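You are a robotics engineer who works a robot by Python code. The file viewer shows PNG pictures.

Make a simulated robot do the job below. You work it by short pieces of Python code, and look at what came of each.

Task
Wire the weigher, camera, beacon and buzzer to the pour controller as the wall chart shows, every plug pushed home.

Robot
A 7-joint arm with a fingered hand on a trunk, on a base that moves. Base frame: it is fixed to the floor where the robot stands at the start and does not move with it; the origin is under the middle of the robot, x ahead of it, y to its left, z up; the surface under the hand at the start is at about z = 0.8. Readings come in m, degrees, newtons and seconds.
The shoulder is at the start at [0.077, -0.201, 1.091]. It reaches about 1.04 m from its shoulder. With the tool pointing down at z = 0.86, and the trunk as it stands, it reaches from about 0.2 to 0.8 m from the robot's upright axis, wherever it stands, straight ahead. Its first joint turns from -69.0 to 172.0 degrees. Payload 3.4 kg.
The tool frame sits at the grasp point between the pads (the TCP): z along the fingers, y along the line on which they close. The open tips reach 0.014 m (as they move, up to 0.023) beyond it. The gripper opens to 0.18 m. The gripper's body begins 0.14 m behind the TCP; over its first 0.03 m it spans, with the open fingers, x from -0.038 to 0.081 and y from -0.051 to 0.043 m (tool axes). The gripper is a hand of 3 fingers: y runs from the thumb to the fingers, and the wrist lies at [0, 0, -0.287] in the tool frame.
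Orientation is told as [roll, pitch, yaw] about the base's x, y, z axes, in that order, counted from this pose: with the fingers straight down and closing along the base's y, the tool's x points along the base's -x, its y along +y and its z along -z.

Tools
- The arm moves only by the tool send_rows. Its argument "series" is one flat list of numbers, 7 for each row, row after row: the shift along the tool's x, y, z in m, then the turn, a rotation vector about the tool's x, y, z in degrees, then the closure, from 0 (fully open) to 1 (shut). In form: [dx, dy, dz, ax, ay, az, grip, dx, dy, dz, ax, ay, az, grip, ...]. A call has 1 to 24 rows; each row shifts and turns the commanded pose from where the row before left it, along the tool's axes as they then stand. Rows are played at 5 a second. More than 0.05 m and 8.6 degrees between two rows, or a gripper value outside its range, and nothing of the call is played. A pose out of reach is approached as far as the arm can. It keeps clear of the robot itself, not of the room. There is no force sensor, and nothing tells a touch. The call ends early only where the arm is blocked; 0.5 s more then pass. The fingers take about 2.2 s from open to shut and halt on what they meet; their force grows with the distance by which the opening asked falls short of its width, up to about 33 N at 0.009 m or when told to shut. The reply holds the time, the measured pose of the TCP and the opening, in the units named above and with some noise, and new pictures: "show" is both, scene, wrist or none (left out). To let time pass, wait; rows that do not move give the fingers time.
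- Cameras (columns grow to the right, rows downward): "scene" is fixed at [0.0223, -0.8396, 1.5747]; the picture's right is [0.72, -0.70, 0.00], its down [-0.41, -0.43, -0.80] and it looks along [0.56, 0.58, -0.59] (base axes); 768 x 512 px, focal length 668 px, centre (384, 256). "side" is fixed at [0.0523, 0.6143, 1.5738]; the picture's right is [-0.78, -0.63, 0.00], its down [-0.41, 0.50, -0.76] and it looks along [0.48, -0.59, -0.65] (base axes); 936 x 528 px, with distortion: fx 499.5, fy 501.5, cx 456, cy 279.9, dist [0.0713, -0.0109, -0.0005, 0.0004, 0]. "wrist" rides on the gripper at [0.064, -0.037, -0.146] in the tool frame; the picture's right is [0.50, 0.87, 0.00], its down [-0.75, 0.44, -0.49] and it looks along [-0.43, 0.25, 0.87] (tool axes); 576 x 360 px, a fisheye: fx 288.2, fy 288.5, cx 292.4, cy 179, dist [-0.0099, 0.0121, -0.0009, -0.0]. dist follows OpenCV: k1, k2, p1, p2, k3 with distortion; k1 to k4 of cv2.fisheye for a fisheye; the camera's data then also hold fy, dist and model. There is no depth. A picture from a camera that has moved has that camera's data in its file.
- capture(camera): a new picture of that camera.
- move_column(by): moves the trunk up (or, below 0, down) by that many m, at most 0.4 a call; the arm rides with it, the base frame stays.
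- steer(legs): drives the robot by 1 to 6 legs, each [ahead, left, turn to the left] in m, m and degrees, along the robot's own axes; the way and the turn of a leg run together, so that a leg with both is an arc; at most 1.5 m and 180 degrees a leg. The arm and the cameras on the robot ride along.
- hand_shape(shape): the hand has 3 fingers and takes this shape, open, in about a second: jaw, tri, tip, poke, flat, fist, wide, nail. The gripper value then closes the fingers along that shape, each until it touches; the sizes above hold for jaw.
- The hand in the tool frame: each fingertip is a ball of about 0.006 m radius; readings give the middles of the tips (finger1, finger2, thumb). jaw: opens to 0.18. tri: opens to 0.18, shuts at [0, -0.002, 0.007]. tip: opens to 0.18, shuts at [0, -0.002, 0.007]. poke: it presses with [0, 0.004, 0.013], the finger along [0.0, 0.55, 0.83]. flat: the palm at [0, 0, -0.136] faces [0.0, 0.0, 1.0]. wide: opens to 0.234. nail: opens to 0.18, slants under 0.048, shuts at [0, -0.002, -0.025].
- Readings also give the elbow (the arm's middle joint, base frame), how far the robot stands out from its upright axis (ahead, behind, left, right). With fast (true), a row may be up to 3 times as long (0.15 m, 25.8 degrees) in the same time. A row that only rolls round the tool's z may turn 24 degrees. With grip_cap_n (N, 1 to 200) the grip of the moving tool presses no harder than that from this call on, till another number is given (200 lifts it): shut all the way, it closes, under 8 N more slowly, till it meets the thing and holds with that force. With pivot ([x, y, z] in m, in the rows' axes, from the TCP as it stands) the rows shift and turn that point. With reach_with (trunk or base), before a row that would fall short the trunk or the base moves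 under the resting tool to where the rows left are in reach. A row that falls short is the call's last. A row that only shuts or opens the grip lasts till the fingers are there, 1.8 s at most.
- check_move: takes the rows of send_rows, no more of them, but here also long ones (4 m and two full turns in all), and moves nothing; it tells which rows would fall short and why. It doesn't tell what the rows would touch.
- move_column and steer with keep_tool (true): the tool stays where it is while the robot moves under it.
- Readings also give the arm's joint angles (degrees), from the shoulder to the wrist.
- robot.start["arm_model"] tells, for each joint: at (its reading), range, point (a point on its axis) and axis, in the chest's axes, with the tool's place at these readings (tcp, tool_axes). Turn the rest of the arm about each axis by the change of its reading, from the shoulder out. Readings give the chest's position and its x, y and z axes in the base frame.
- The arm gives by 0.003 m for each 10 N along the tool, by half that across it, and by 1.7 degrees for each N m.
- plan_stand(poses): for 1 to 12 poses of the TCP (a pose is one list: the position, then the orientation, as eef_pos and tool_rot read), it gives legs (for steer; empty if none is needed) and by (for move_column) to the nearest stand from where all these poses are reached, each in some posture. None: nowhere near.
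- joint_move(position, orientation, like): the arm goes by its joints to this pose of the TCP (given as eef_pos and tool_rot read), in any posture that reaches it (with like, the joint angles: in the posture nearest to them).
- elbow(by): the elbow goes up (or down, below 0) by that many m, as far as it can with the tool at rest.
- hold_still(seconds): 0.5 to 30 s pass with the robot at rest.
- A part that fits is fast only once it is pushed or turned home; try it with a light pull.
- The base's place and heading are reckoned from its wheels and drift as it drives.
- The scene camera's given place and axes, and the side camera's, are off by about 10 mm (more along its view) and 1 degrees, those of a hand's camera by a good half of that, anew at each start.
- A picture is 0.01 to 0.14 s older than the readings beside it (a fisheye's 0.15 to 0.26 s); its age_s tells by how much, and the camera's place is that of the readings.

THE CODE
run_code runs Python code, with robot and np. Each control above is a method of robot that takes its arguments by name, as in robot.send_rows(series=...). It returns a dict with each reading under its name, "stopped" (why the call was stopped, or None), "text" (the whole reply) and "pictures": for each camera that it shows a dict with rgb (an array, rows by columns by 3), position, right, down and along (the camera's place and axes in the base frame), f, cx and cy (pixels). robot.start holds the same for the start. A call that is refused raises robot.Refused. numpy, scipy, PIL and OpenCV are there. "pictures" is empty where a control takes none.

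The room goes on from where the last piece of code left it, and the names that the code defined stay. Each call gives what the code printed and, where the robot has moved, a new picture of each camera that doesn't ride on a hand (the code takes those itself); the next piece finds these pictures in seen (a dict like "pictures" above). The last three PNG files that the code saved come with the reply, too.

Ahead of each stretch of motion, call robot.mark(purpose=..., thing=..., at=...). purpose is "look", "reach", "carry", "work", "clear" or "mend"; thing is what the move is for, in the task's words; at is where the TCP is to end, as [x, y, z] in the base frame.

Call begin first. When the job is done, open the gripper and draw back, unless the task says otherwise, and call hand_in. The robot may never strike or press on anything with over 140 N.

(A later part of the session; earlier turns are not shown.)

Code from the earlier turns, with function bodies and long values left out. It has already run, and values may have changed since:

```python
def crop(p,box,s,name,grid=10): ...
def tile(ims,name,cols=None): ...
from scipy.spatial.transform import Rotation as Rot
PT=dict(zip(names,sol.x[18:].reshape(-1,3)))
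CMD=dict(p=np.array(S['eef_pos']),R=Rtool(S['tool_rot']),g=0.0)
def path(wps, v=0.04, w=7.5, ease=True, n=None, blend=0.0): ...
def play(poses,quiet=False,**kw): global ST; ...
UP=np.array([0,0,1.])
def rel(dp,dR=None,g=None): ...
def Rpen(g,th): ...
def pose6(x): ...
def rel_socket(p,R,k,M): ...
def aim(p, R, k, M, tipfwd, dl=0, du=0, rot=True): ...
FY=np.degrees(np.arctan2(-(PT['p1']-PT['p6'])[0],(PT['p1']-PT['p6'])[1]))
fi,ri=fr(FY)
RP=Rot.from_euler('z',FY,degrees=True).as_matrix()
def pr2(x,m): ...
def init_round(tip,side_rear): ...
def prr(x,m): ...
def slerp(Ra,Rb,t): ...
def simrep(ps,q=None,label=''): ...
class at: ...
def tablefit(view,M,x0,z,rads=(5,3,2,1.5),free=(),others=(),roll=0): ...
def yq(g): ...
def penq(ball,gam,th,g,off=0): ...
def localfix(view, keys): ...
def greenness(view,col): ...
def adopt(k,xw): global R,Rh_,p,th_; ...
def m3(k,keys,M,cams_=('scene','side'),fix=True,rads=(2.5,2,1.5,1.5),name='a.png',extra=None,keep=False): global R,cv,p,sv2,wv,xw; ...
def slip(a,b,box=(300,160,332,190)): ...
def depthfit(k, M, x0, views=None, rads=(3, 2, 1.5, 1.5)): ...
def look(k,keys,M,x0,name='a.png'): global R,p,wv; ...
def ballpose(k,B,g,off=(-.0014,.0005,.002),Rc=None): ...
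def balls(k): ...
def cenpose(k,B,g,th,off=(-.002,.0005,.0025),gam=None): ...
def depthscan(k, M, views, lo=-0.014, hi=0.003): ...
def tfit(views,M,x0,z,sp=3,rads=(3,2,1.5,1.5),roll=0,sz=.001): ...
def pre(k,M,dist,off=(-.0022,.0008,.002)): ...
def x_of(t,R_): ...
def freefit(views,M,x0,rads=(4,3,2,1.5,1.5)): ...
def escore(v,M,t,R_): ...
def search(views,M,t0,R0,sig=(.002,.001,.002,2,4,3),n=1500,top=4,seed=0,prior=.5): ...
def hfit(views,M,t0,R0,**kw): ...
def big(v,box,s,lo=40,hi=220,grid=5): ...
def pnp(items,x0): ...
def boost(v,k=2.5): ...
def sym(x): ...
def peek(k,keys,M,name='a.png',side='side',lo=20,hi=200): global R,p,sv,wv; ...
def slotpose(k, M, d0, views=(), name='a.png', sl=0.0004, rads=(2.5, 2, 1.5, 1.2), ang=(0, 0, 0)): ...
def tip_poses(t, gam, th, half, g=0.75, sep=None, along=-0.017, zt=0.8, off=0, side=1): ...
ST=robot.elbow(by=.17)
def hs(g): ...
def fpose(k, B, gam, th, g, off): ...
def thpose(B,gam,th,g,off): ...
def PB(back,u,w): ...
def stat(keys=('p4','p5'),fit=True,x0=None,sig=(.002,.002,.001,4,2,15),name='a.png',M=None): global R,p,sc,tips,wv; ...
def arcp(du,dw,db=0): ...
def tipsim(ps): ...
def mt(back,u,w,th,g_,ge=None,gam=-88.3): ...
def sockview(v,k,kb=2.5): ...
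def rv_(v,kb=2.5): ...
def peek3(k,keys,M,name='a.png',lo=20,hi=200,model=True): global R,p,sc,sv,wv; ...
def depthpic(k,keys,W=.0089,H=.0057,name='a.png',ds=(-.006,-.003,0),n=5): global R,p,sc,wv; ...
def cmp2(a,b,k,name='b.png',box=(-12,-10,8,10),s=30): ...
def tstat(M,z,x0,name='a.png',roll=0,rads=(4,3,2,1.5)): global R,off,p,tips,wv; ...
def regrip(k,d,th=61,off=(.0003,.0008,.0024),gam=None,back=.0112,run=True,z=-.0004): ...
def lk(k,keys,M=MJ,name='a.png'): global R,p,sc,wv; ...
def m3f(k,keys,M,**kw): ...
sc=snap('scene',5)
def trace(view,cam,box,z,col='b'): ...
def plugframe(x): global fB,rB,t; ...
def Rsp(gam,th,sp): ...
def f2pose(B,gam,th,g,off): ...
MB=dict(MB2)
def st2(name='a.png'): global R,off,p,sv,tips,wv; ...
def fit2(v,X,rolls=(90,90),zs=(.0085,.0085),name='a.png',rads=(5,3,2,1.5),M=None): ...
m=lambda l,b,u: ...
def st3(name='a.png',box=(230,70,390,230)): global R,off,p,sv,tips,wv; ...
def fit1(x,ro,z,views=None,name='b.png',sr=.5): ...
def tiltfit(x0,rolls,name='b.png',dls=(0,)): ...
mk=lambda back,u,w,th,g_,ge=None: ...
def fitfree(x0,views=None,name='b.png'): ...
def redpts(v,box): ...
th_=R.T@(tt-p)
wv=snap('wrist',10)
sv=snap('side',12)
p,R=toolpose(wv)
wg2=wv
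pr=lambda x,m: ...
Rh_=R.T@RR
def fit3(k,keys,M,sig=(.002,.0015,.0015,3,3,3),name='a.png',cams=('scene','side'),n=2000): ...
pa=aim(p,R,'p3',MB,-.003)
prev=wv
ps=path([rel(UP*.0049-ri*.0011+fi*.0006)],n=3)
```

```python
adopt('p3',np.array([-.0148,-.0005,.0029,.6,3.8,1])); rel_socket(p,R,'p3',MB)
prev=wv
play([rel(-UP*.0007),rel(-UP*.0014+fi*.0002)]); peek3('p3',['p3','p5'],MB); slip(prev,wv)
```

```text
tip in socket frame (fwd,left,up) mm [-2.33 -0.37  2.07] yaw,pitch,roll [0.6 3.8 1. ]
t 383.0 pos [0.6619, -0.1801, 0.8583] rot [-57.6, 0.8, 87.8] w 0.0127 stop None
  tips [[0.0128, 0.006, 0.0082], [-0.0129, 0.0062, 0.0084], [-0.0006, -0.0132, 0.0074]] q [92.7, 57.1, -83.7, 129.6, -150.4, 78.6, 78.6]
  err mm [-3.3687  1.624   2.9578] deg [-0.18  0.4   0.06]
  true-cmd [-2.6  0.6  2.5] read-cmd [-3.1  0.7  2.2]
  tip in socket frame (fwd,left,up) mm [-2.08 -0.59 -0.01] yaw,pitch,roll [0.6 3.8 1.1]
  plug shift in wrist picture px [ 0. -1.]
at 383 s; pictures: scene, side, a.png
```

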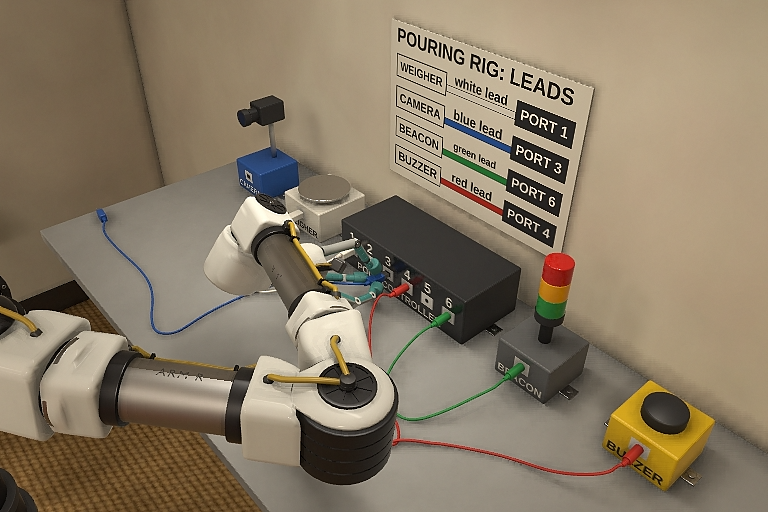

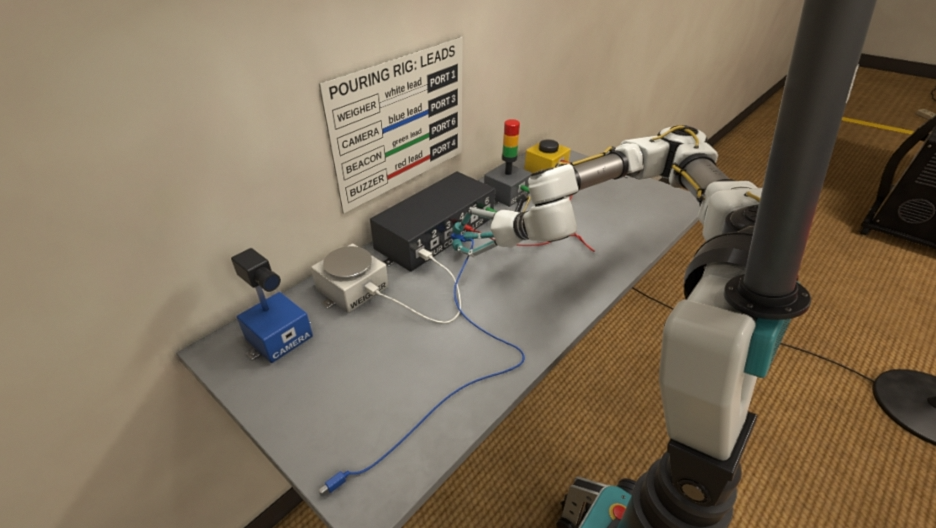

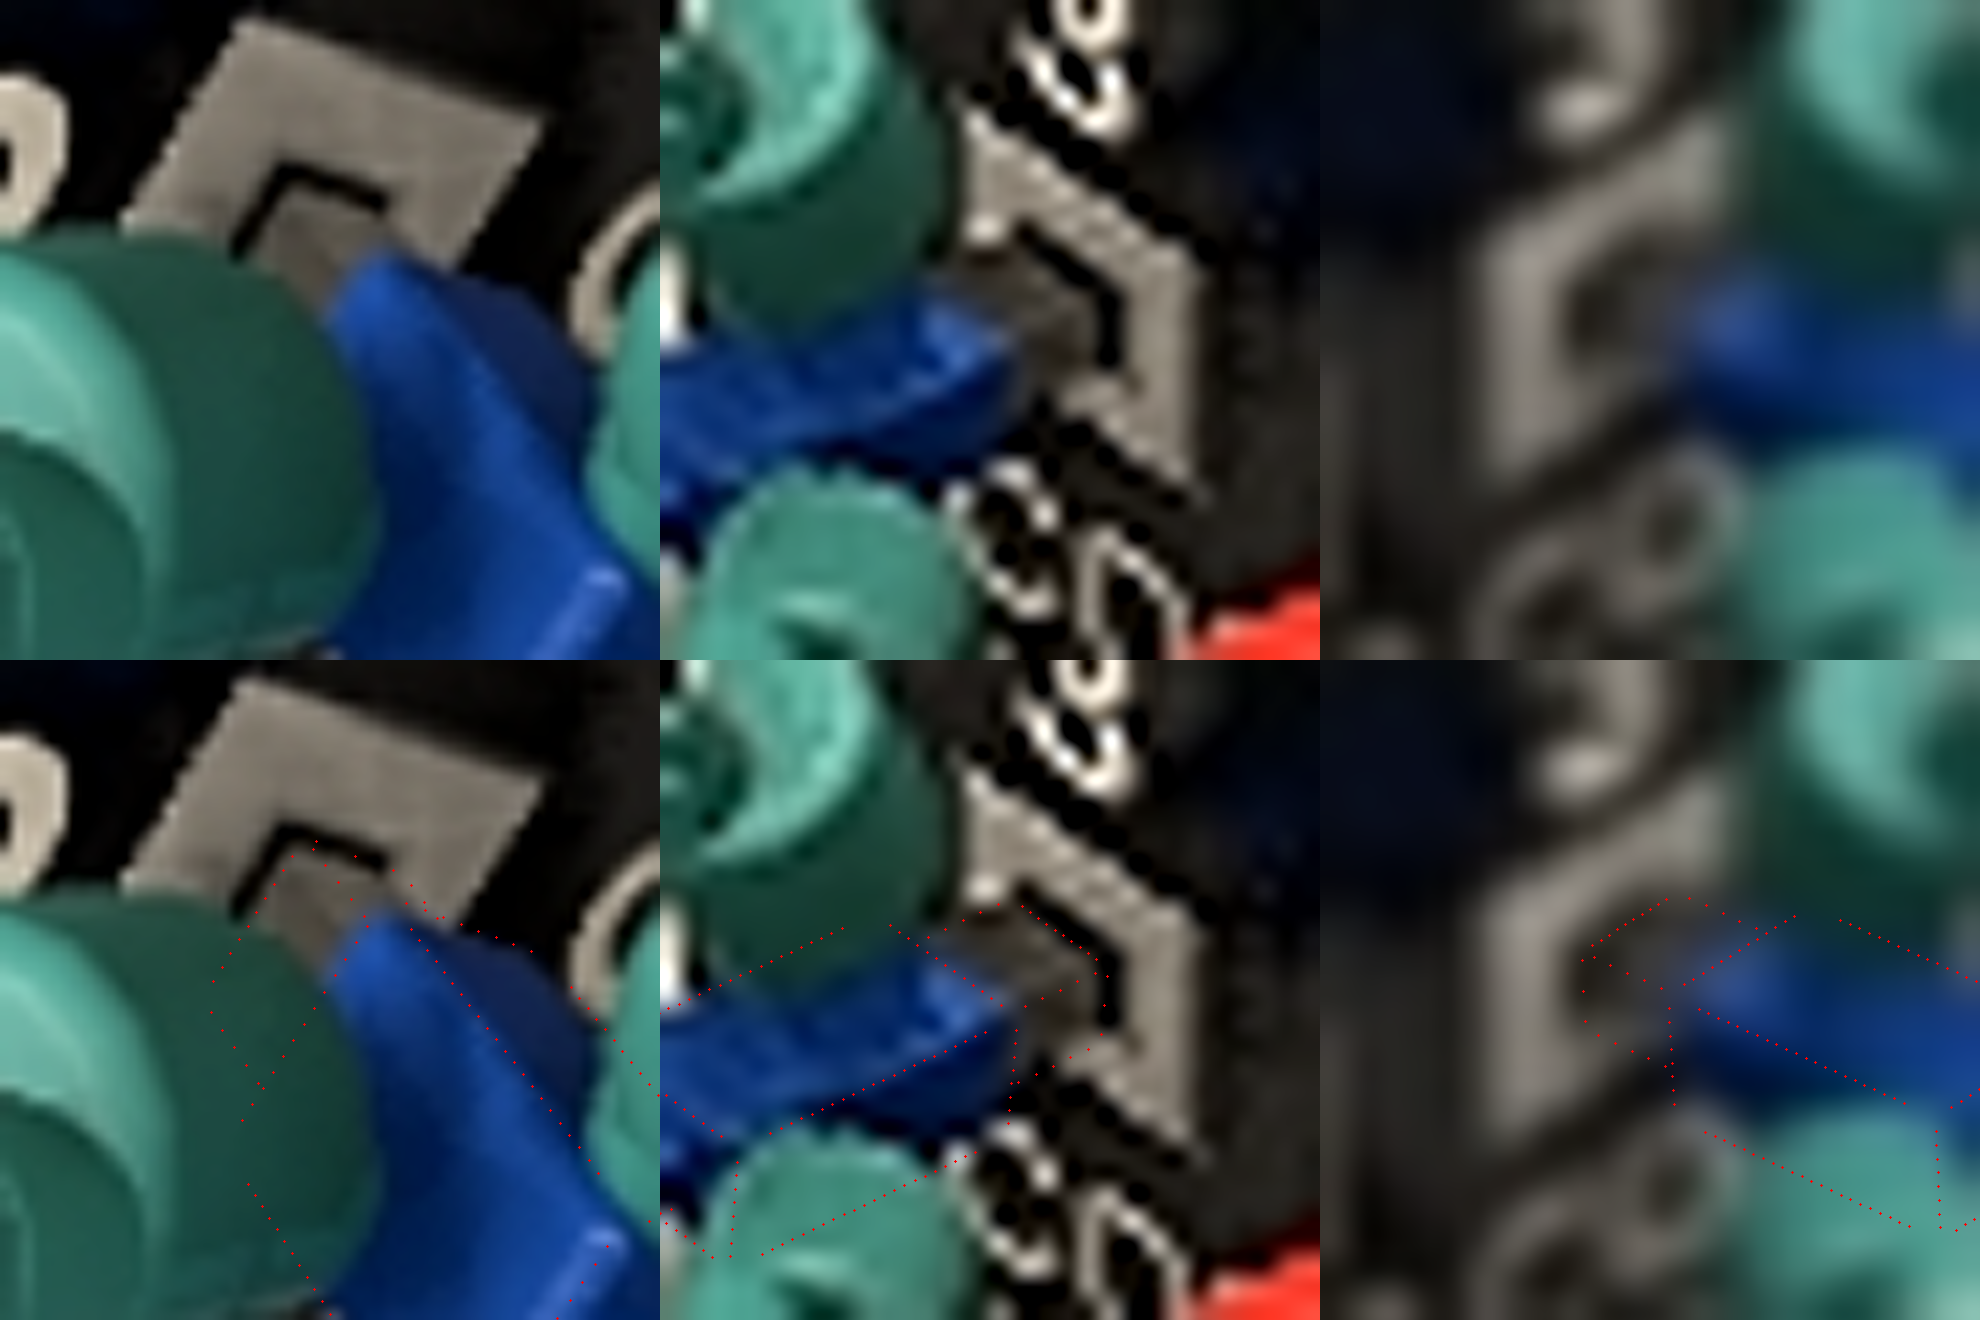

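```python
robot.mark(purpose='work',thing='blue plug into port 3',at=[float(x) for x in CMD['p']+.0145*fi])
prev=wv
play([rel(fi*.001-ri*.0002),rel(fi*.0028-ri*.0003),rel(fi*.0046-ri*.0003-UP*.0002),rel(fi*.0062-ri*.0003-UP*.0004)]); peek3('p3',['p3','p5'],MB); slip(prev,wv)
```

```text
t 384.4 pos [0.6679, -0.1812, 0.8578] rot [-57.4, 0.8, 87.7] w 0.0128 stop None
  tips [[0.0116, 0.0061, 0.0077], [-0.0128, 0.0072, 0.0076], [-0.0006, -0.0132, 0.0074]] q [92.5, 56.8, -83.5, 128.5, -150.3, 78.0, 78.2]
  err mm [-3.5749  0.6345  2.8578] deg [-0.17  0.6  -0.04]
  true-cmd [-3.5  0.5  2.2] read-cmd [-3.5  0.3  2.4]
  tip in socket frame (fwd,left,up) mm [ 3.24 -0.32 -0.83] yaw,pitch,roll [0.6 3.9 1. ]
  plug shift in wrist picture px [0.  1.5]
at 384 s; pictures: scene, side, a.png
```

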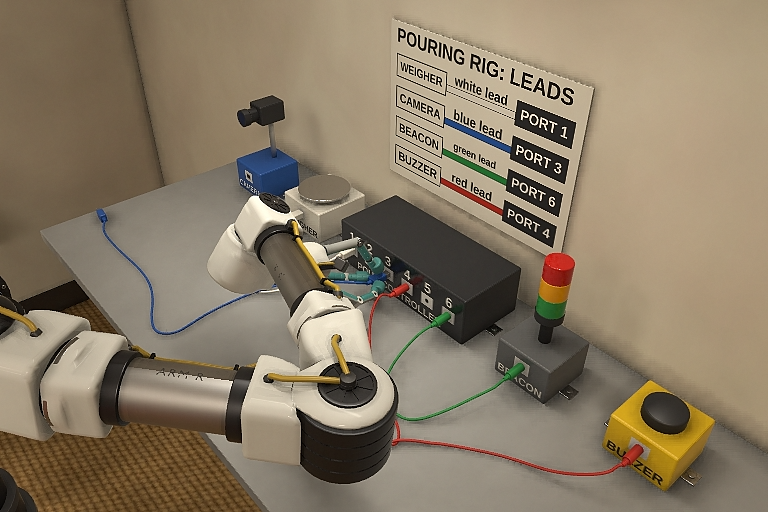

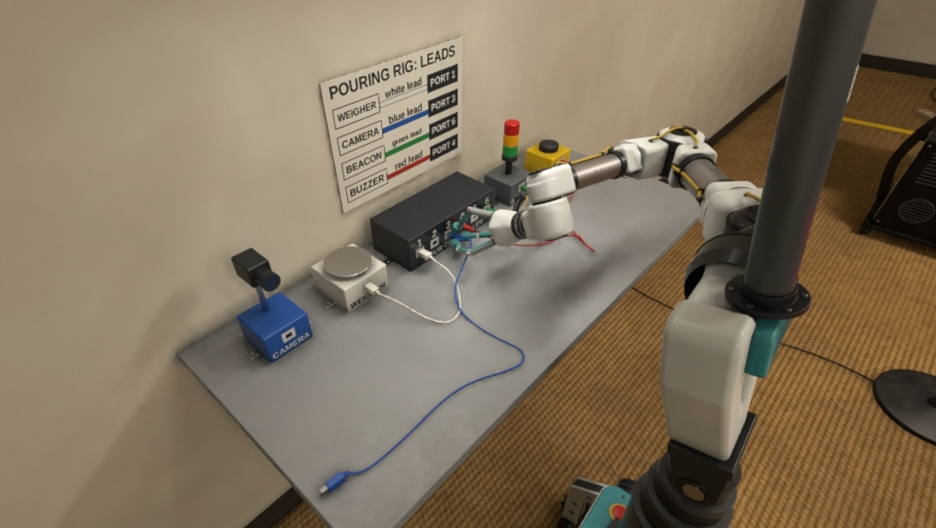

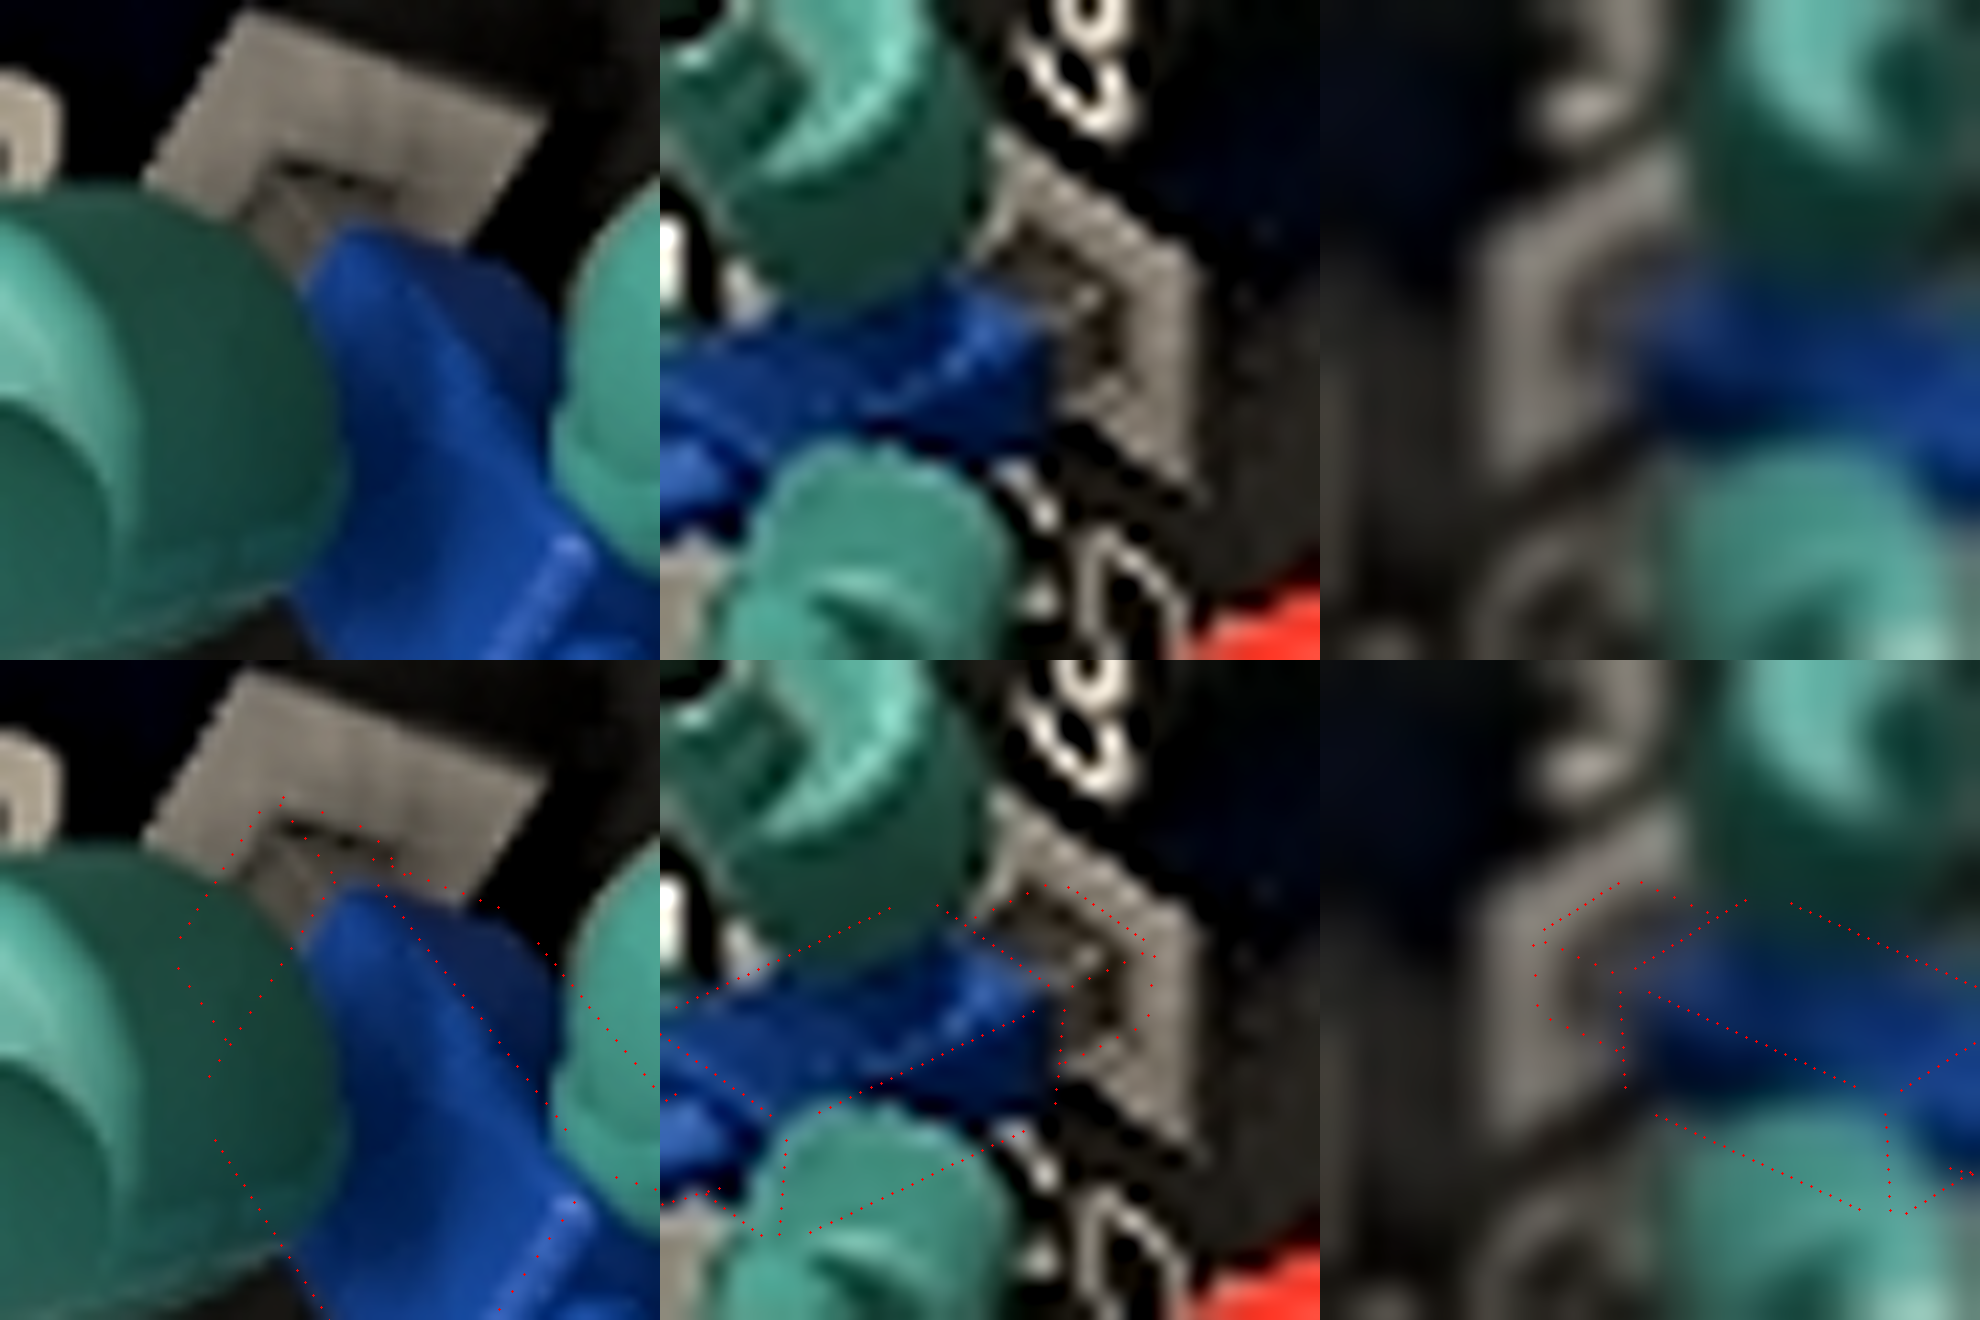

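```python
localfix(sc,['p3']); localfix(sv,['p3'])
for d0 in (-.0095,-.011,-.0125): x=slotpose('p3',MB,d0,views=[sc,sv],name='a.png' if d0==-.011 else None,ang=(0,3,0))
```

```text
scene p3 [0.2  0.02] 70
   side p3 [-0.27  0.29] 61
  body front [-9.53 -0.13  0.52] tip [-0.03 -0.28  0.42] ypr [-0.9  0.6  2. ] sd [0.25 0.15 0.21] [0.3 0.4 0.7]
  balls in plug frame [[-24.2, -11.0, 0.2], [-25.9, 13.2, -1.9], [-14.8, 2.4, 16.1]]
  body front [-10.56  -0.34   0.7 ] tip [ 0.43 -0.36  0.31] ypr [-0.1  2.1  1.4] sd [0.24 0.14 0.2 ] [0.3 0.4 0.7]
  balls in plug frame [[-23.3, -10.5, -0.7], [-24.7, 13.8, -2.5], [-14.1, 2.6, 15.6]]
  body front [-11.3   -0.37   0.66] tip [ 1.18 -0.26 -0.05] ypr [0.5 3.2 0.8] sd [0.22 0.13 0.19] [0.3 0.3 0.7]
  balls in plug frame [[-22.6, -10.2, -1.2], [-23.7, 14.1, -2.8], [-13.7, 2.6, 15.4]]
at 384 s; pictures: a.png
```

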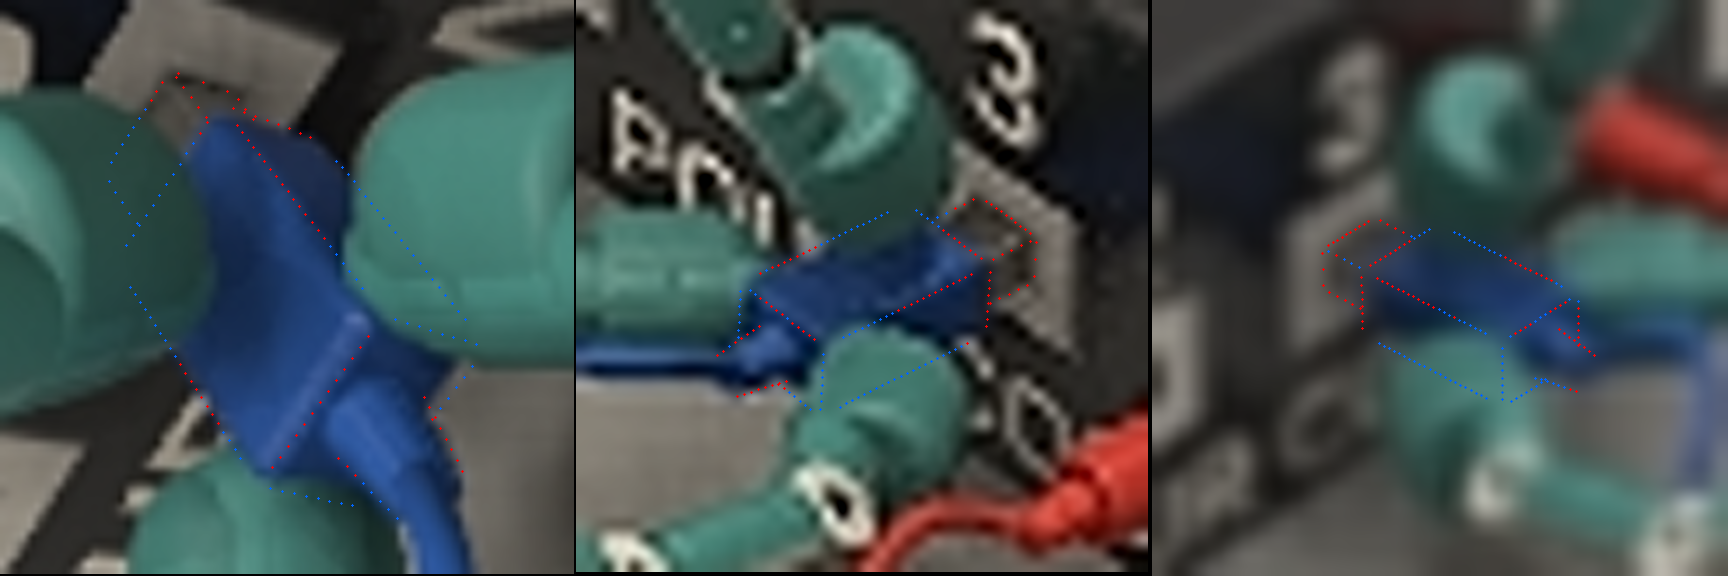

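```python
prev=wv
ps=[rel((fi*a-UP*b)*1e-3,g=.96) for a,b in ((.8,.7),(1.5,1.3),(3,1.5),(4.5,1.5),(6,1.5))]
play(ps,grip_cap_n=15); depthpic('p3',['p3','p5'],H=.0061,ds=(-.008,-.004,0)); slip(prev,wv)
localfix(sc,['p3']); x=slotpose('p3',MB,-.0075,views=[sc],name='b.png',ang=(0,2,0))
```

```text
t 385.8 pos [0.6727, -0.1821, 0.8562] rot [-57.3, 0.7, 87.9] w 0.0121 stop None
  tips [[0.0116, 0.005, 0.0072], [-0.0132, 0.0044, 0.0072], [0.0003, -0.0029, 0.0029]] q [92.4, 56.5, -83.5, 127.5, -150.3, 77.3, 77.8]
  err mm [-4.7618  0.1311  2.7578] deg [-0.07  0.69  0.16]
  true-cmd [-5.4  0.7  2.5] read-cmd [-5.6  1.6  2.8] hand [-33.4   1.    8.5]
  balls in socket frame [[-29.7, -10.6, 0.6], [-30.1, 14.2, 0.8], [-29.4, 0.8, 9.4]]
  plug shift in wrist picture px [-1.25  0.5 ]
   scene p3 [0.23 0.05] 72
  body front [-6.5  -0.08  0.44] tip [ 1.   -0.18  0.28] ypr [-0.8  1.2  2.3] sd [0.34 0.2  0.29] [0.4 0.4 0.8]
  balls in plug frame [[-23.0, -10.9, 0.1], [-23.8, 13.9, -0.7], [-23.1, 0.9, 8.5]]
at 386 s; pictures: scene, side, a.png, b.png
```

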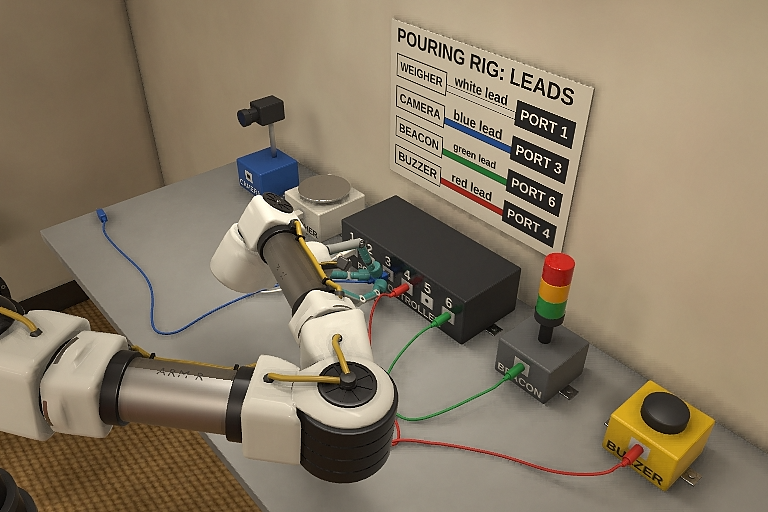

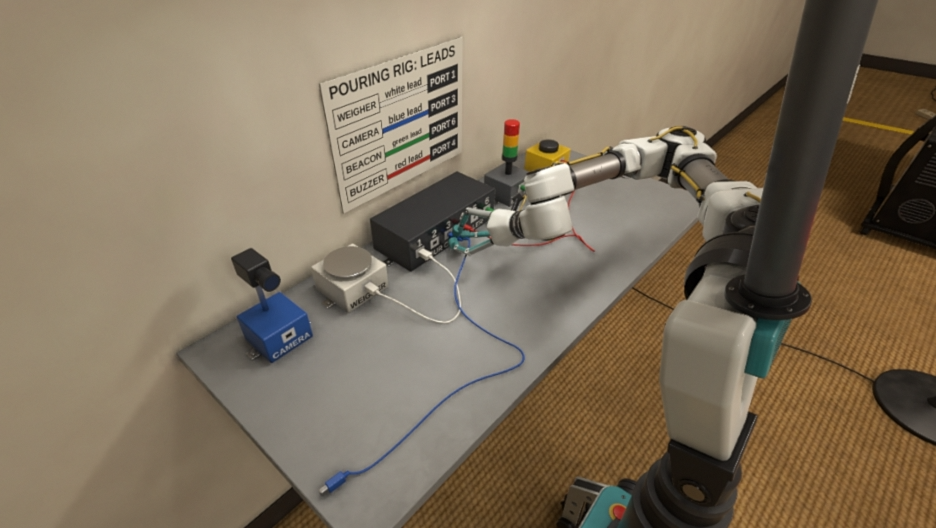

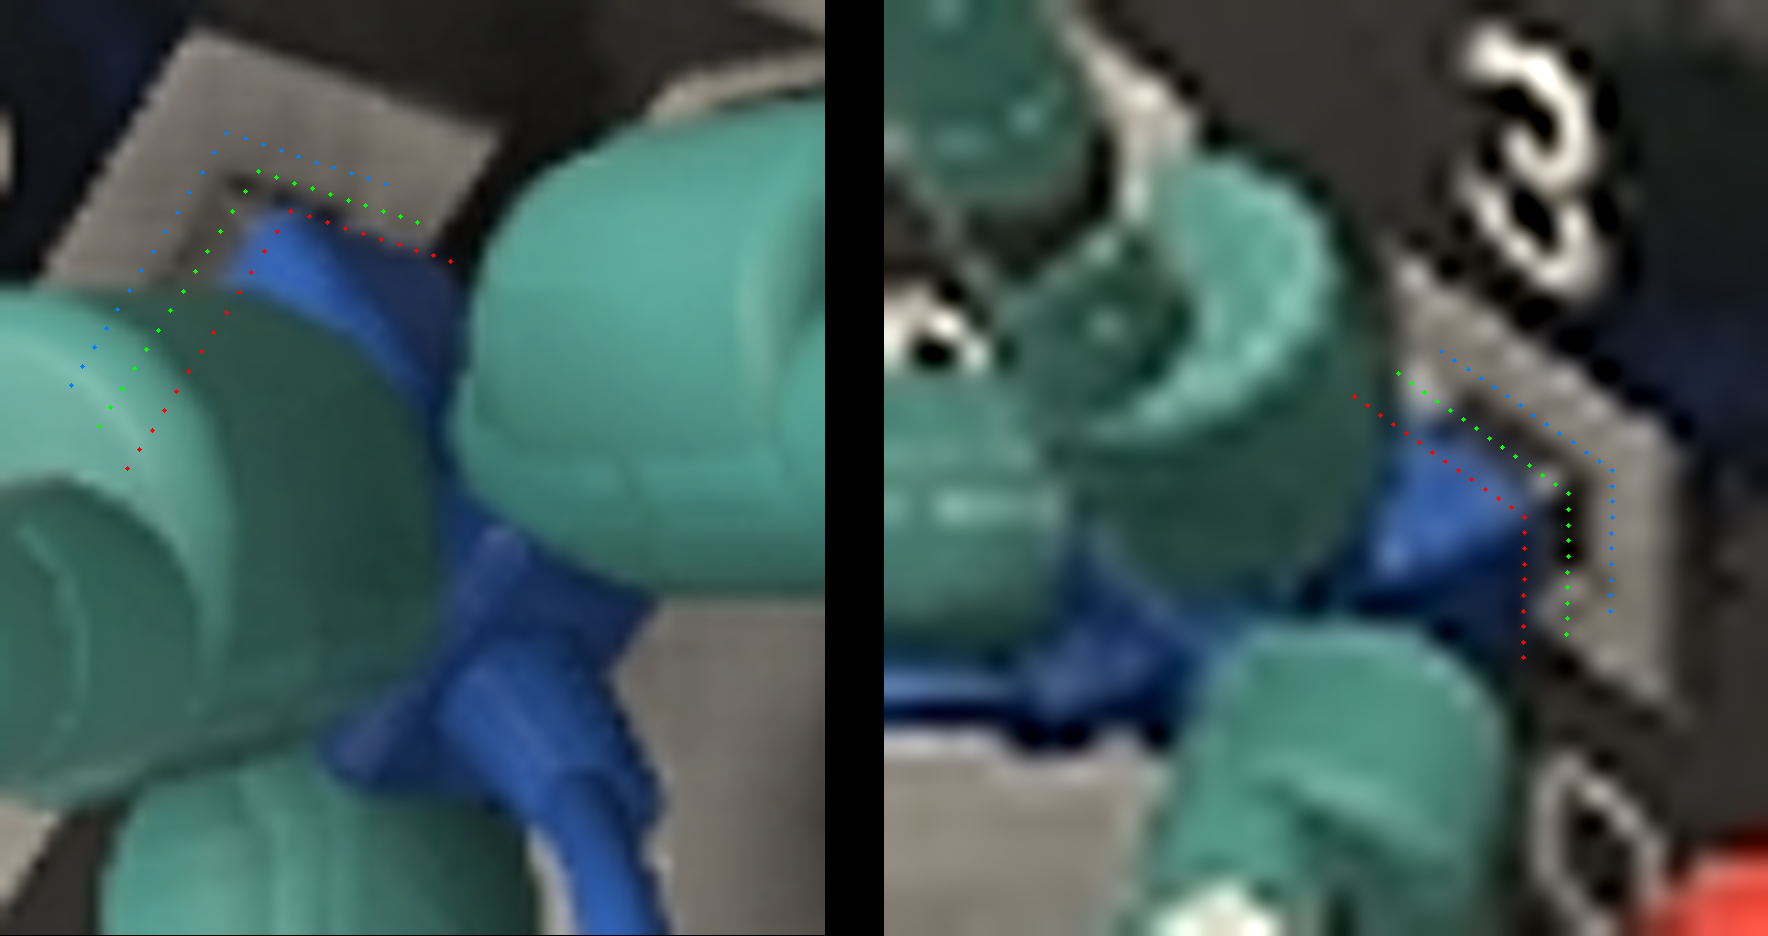

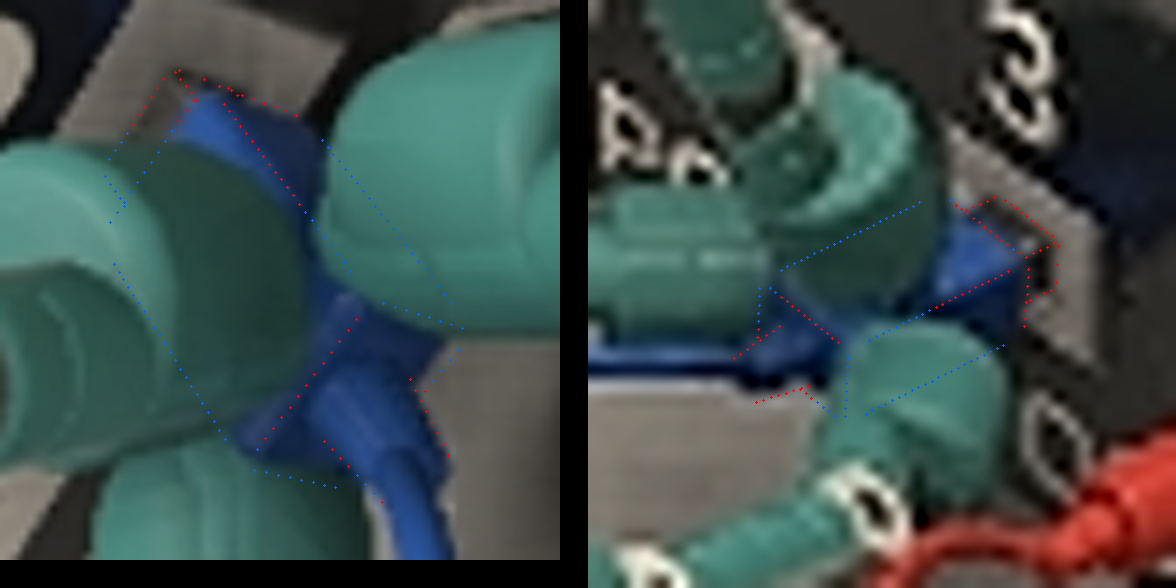

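```python
prev=wv
play([rel(fi*.002+ri*.0001),rel(fi*.004+ri*.0002),rel(fi*.0058+ri*.0003)],grip_cap_n=18); depthpic('p3',['p3','p5'],H=.0061,ds=(-.006,-.003,0)); slip(prev,wv)
localfix(sc,['p3']); x=slotpose('p3',MB,-.004,views=[sc],name='b.png',ang=(0,1,0))
```

```text
t 386.9 pos [0.6776, -0.1821, 0.8565] rot [-57.2, 0.7, 87.8] w 0.0124 stop None
  tips [[0.0116, 0.005, 0.0072], [-0.0132, 0.0044, 0.0072], [0.0, -0.0019, 0.0033]] q [92.3, 56.2, -83.3, 126.4, -150.0, 76.8, 77.3]
  err mm [-5.6293  0.8139  3.0578] deg [-0.06  0.79  0.05]
  true-cmd [-5.9  2.   1.6] read-cmd [-5.8  1.4  2.5] hand [-28.1   2.    7.7]
  balls in socket frame [[-24.4, -9.6, -0.3], [-24.8, 15.2, -0.1], [-24.3, 2.1, 7.5]]
  plug shift in wrist picture px [1.75 1.5 ]
   scene p3 [0.23 0.01] 72
  body front [-3.02  0.28  0.13] tip [0.98 0.15 0.08] ypr [-1.8  0.7  3.1] sd [0.35 0.19 0.29] [0.4 0.5 0.9]
  balls in plug frame [[-21.0, -10.5, -0.1], [-22.2, 14.2, -1.3], [-21.4, 1.6, 7.0]]
at 387 s; pictures: scene, side, a.png, b.png
```

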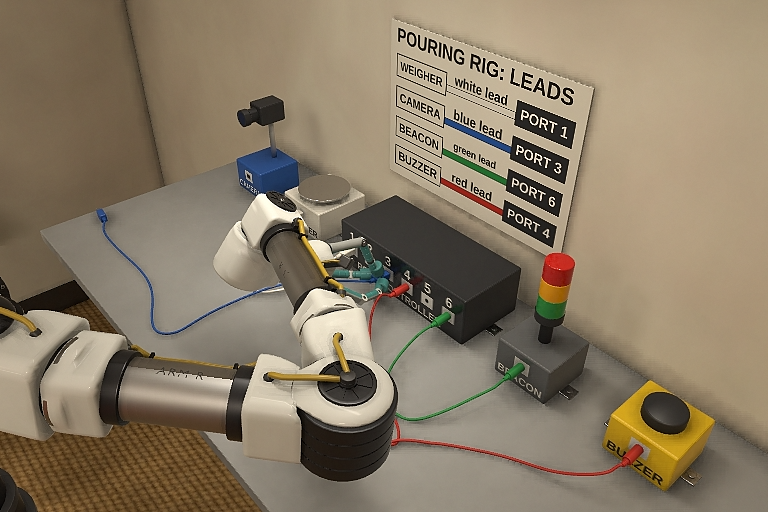

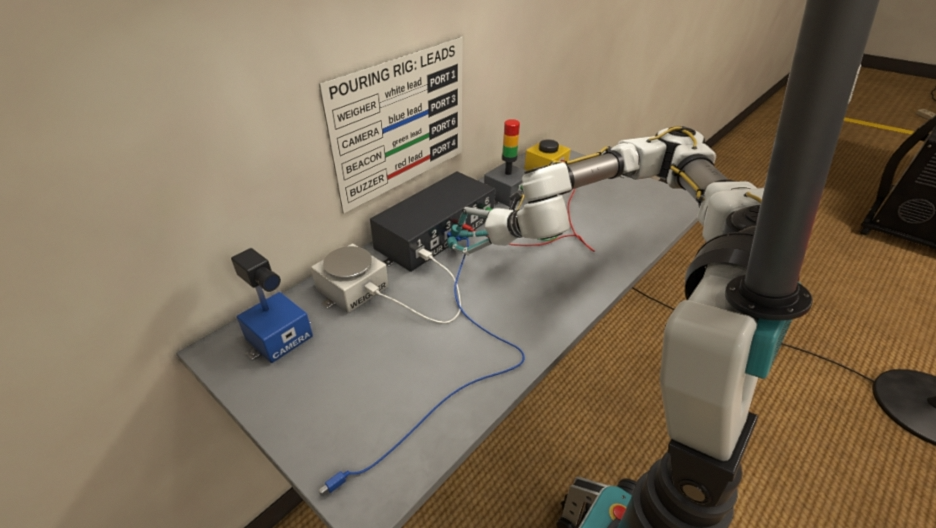

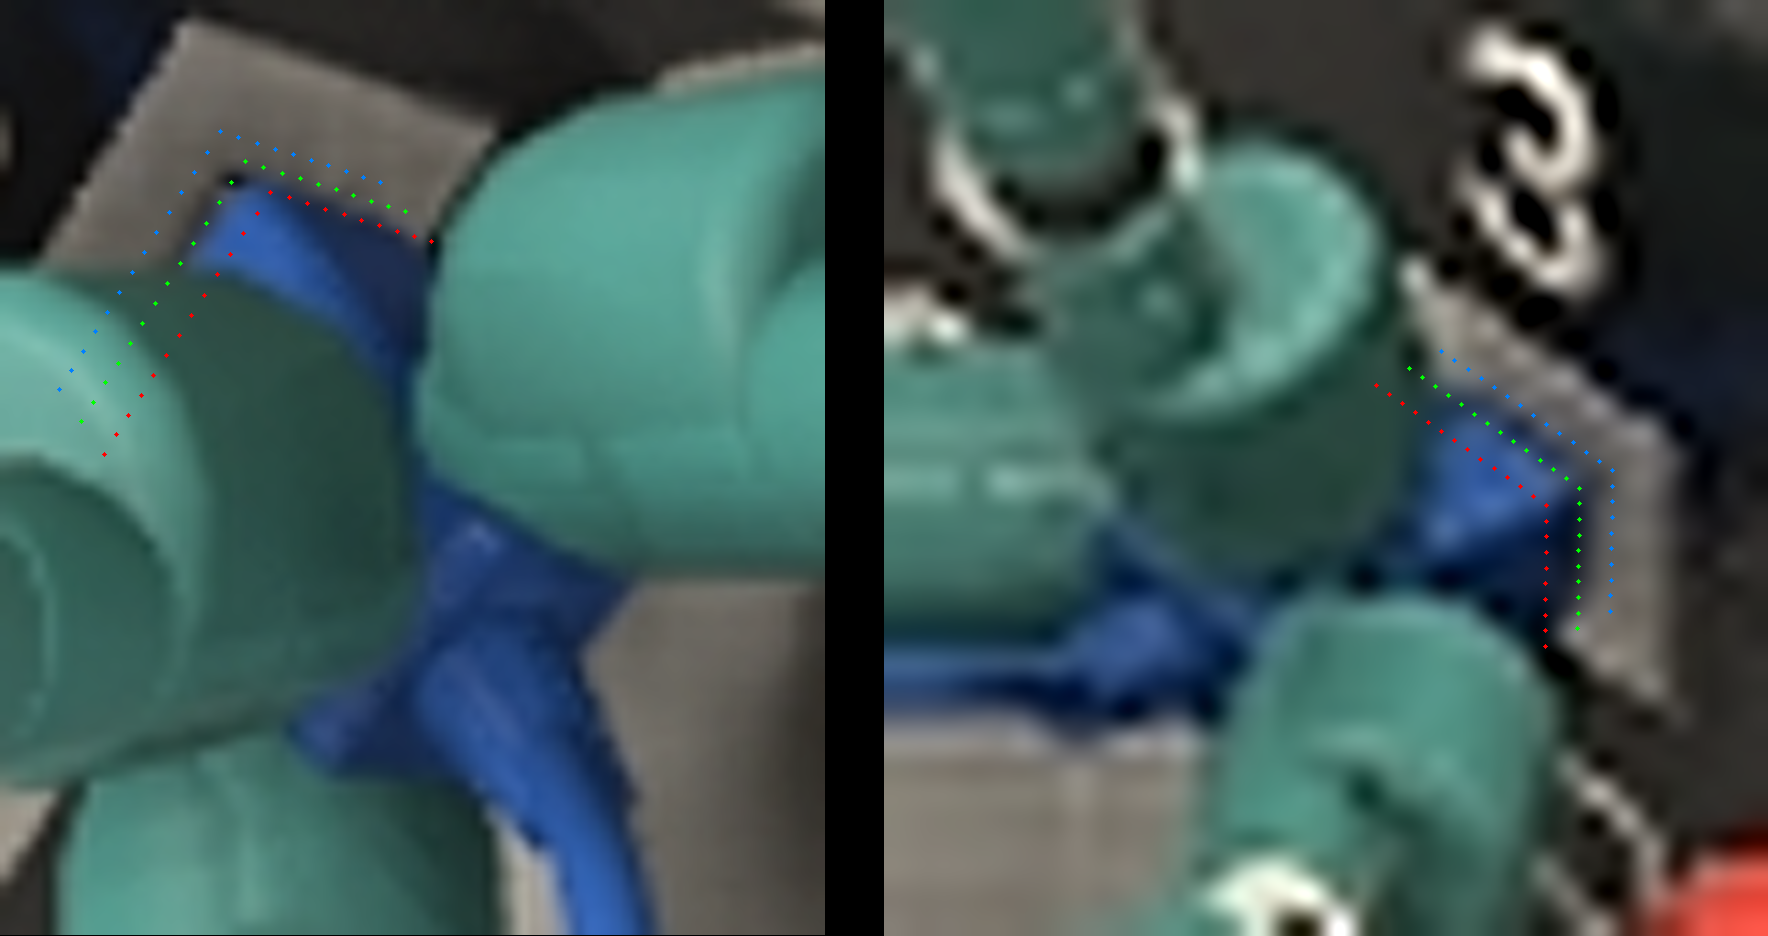

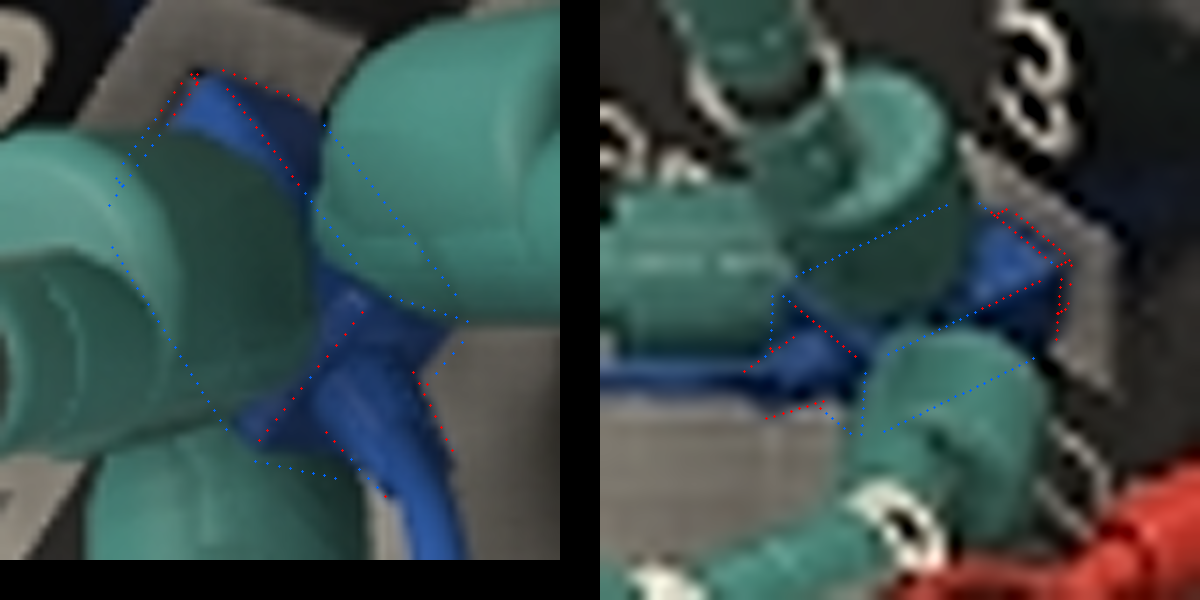

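```python
prev=wv; sc1=sc
play([rel(fi*.002+ri*.0005),rel(fi*.004+ri*.0009+UP*.0002),rel(fi*.0055+ri*.001+UP*.0003)],grip_cap_n=20); depthpic('p3',['p3','p5'],H=.0061,ds=(-.006,-.003,0),n=8); slip(prev,wv); cmp2(sc1,sc,'p3')
```

```text
t 387.9 pos [0.6796, -0.1817, 0.8556] rot [-57.1, 0.8, 88.1] w 0.0122 stop None
  tips [[0.0116, 0.005, 0.0072], [-0.0138, 0.0047, 0.0075], [0.0002, -0.0008, 0.0035]] q [92.3, 56.3, -83.2, 125.9, -149.7, 76.2, 76.7]
  err mm [-9.0512  2.5752  1.8578] deg [-0.16  0.9   0.35]
  true-cmd [-9.7  2.5  2.4] read-cmd [-9.5  2.4  1.9] hand [-26.3   1.5   8.7]
  balls in socket frame [[-22.6, -10.1, 0.8], [-23.0, 15.3, 0.4], [-23.0, 1.4, 7.5]]
  plug shift in wrist picture px [ 1.75 -0.25]
at 388 s; pictures: scene, side, a.png, b.png
```

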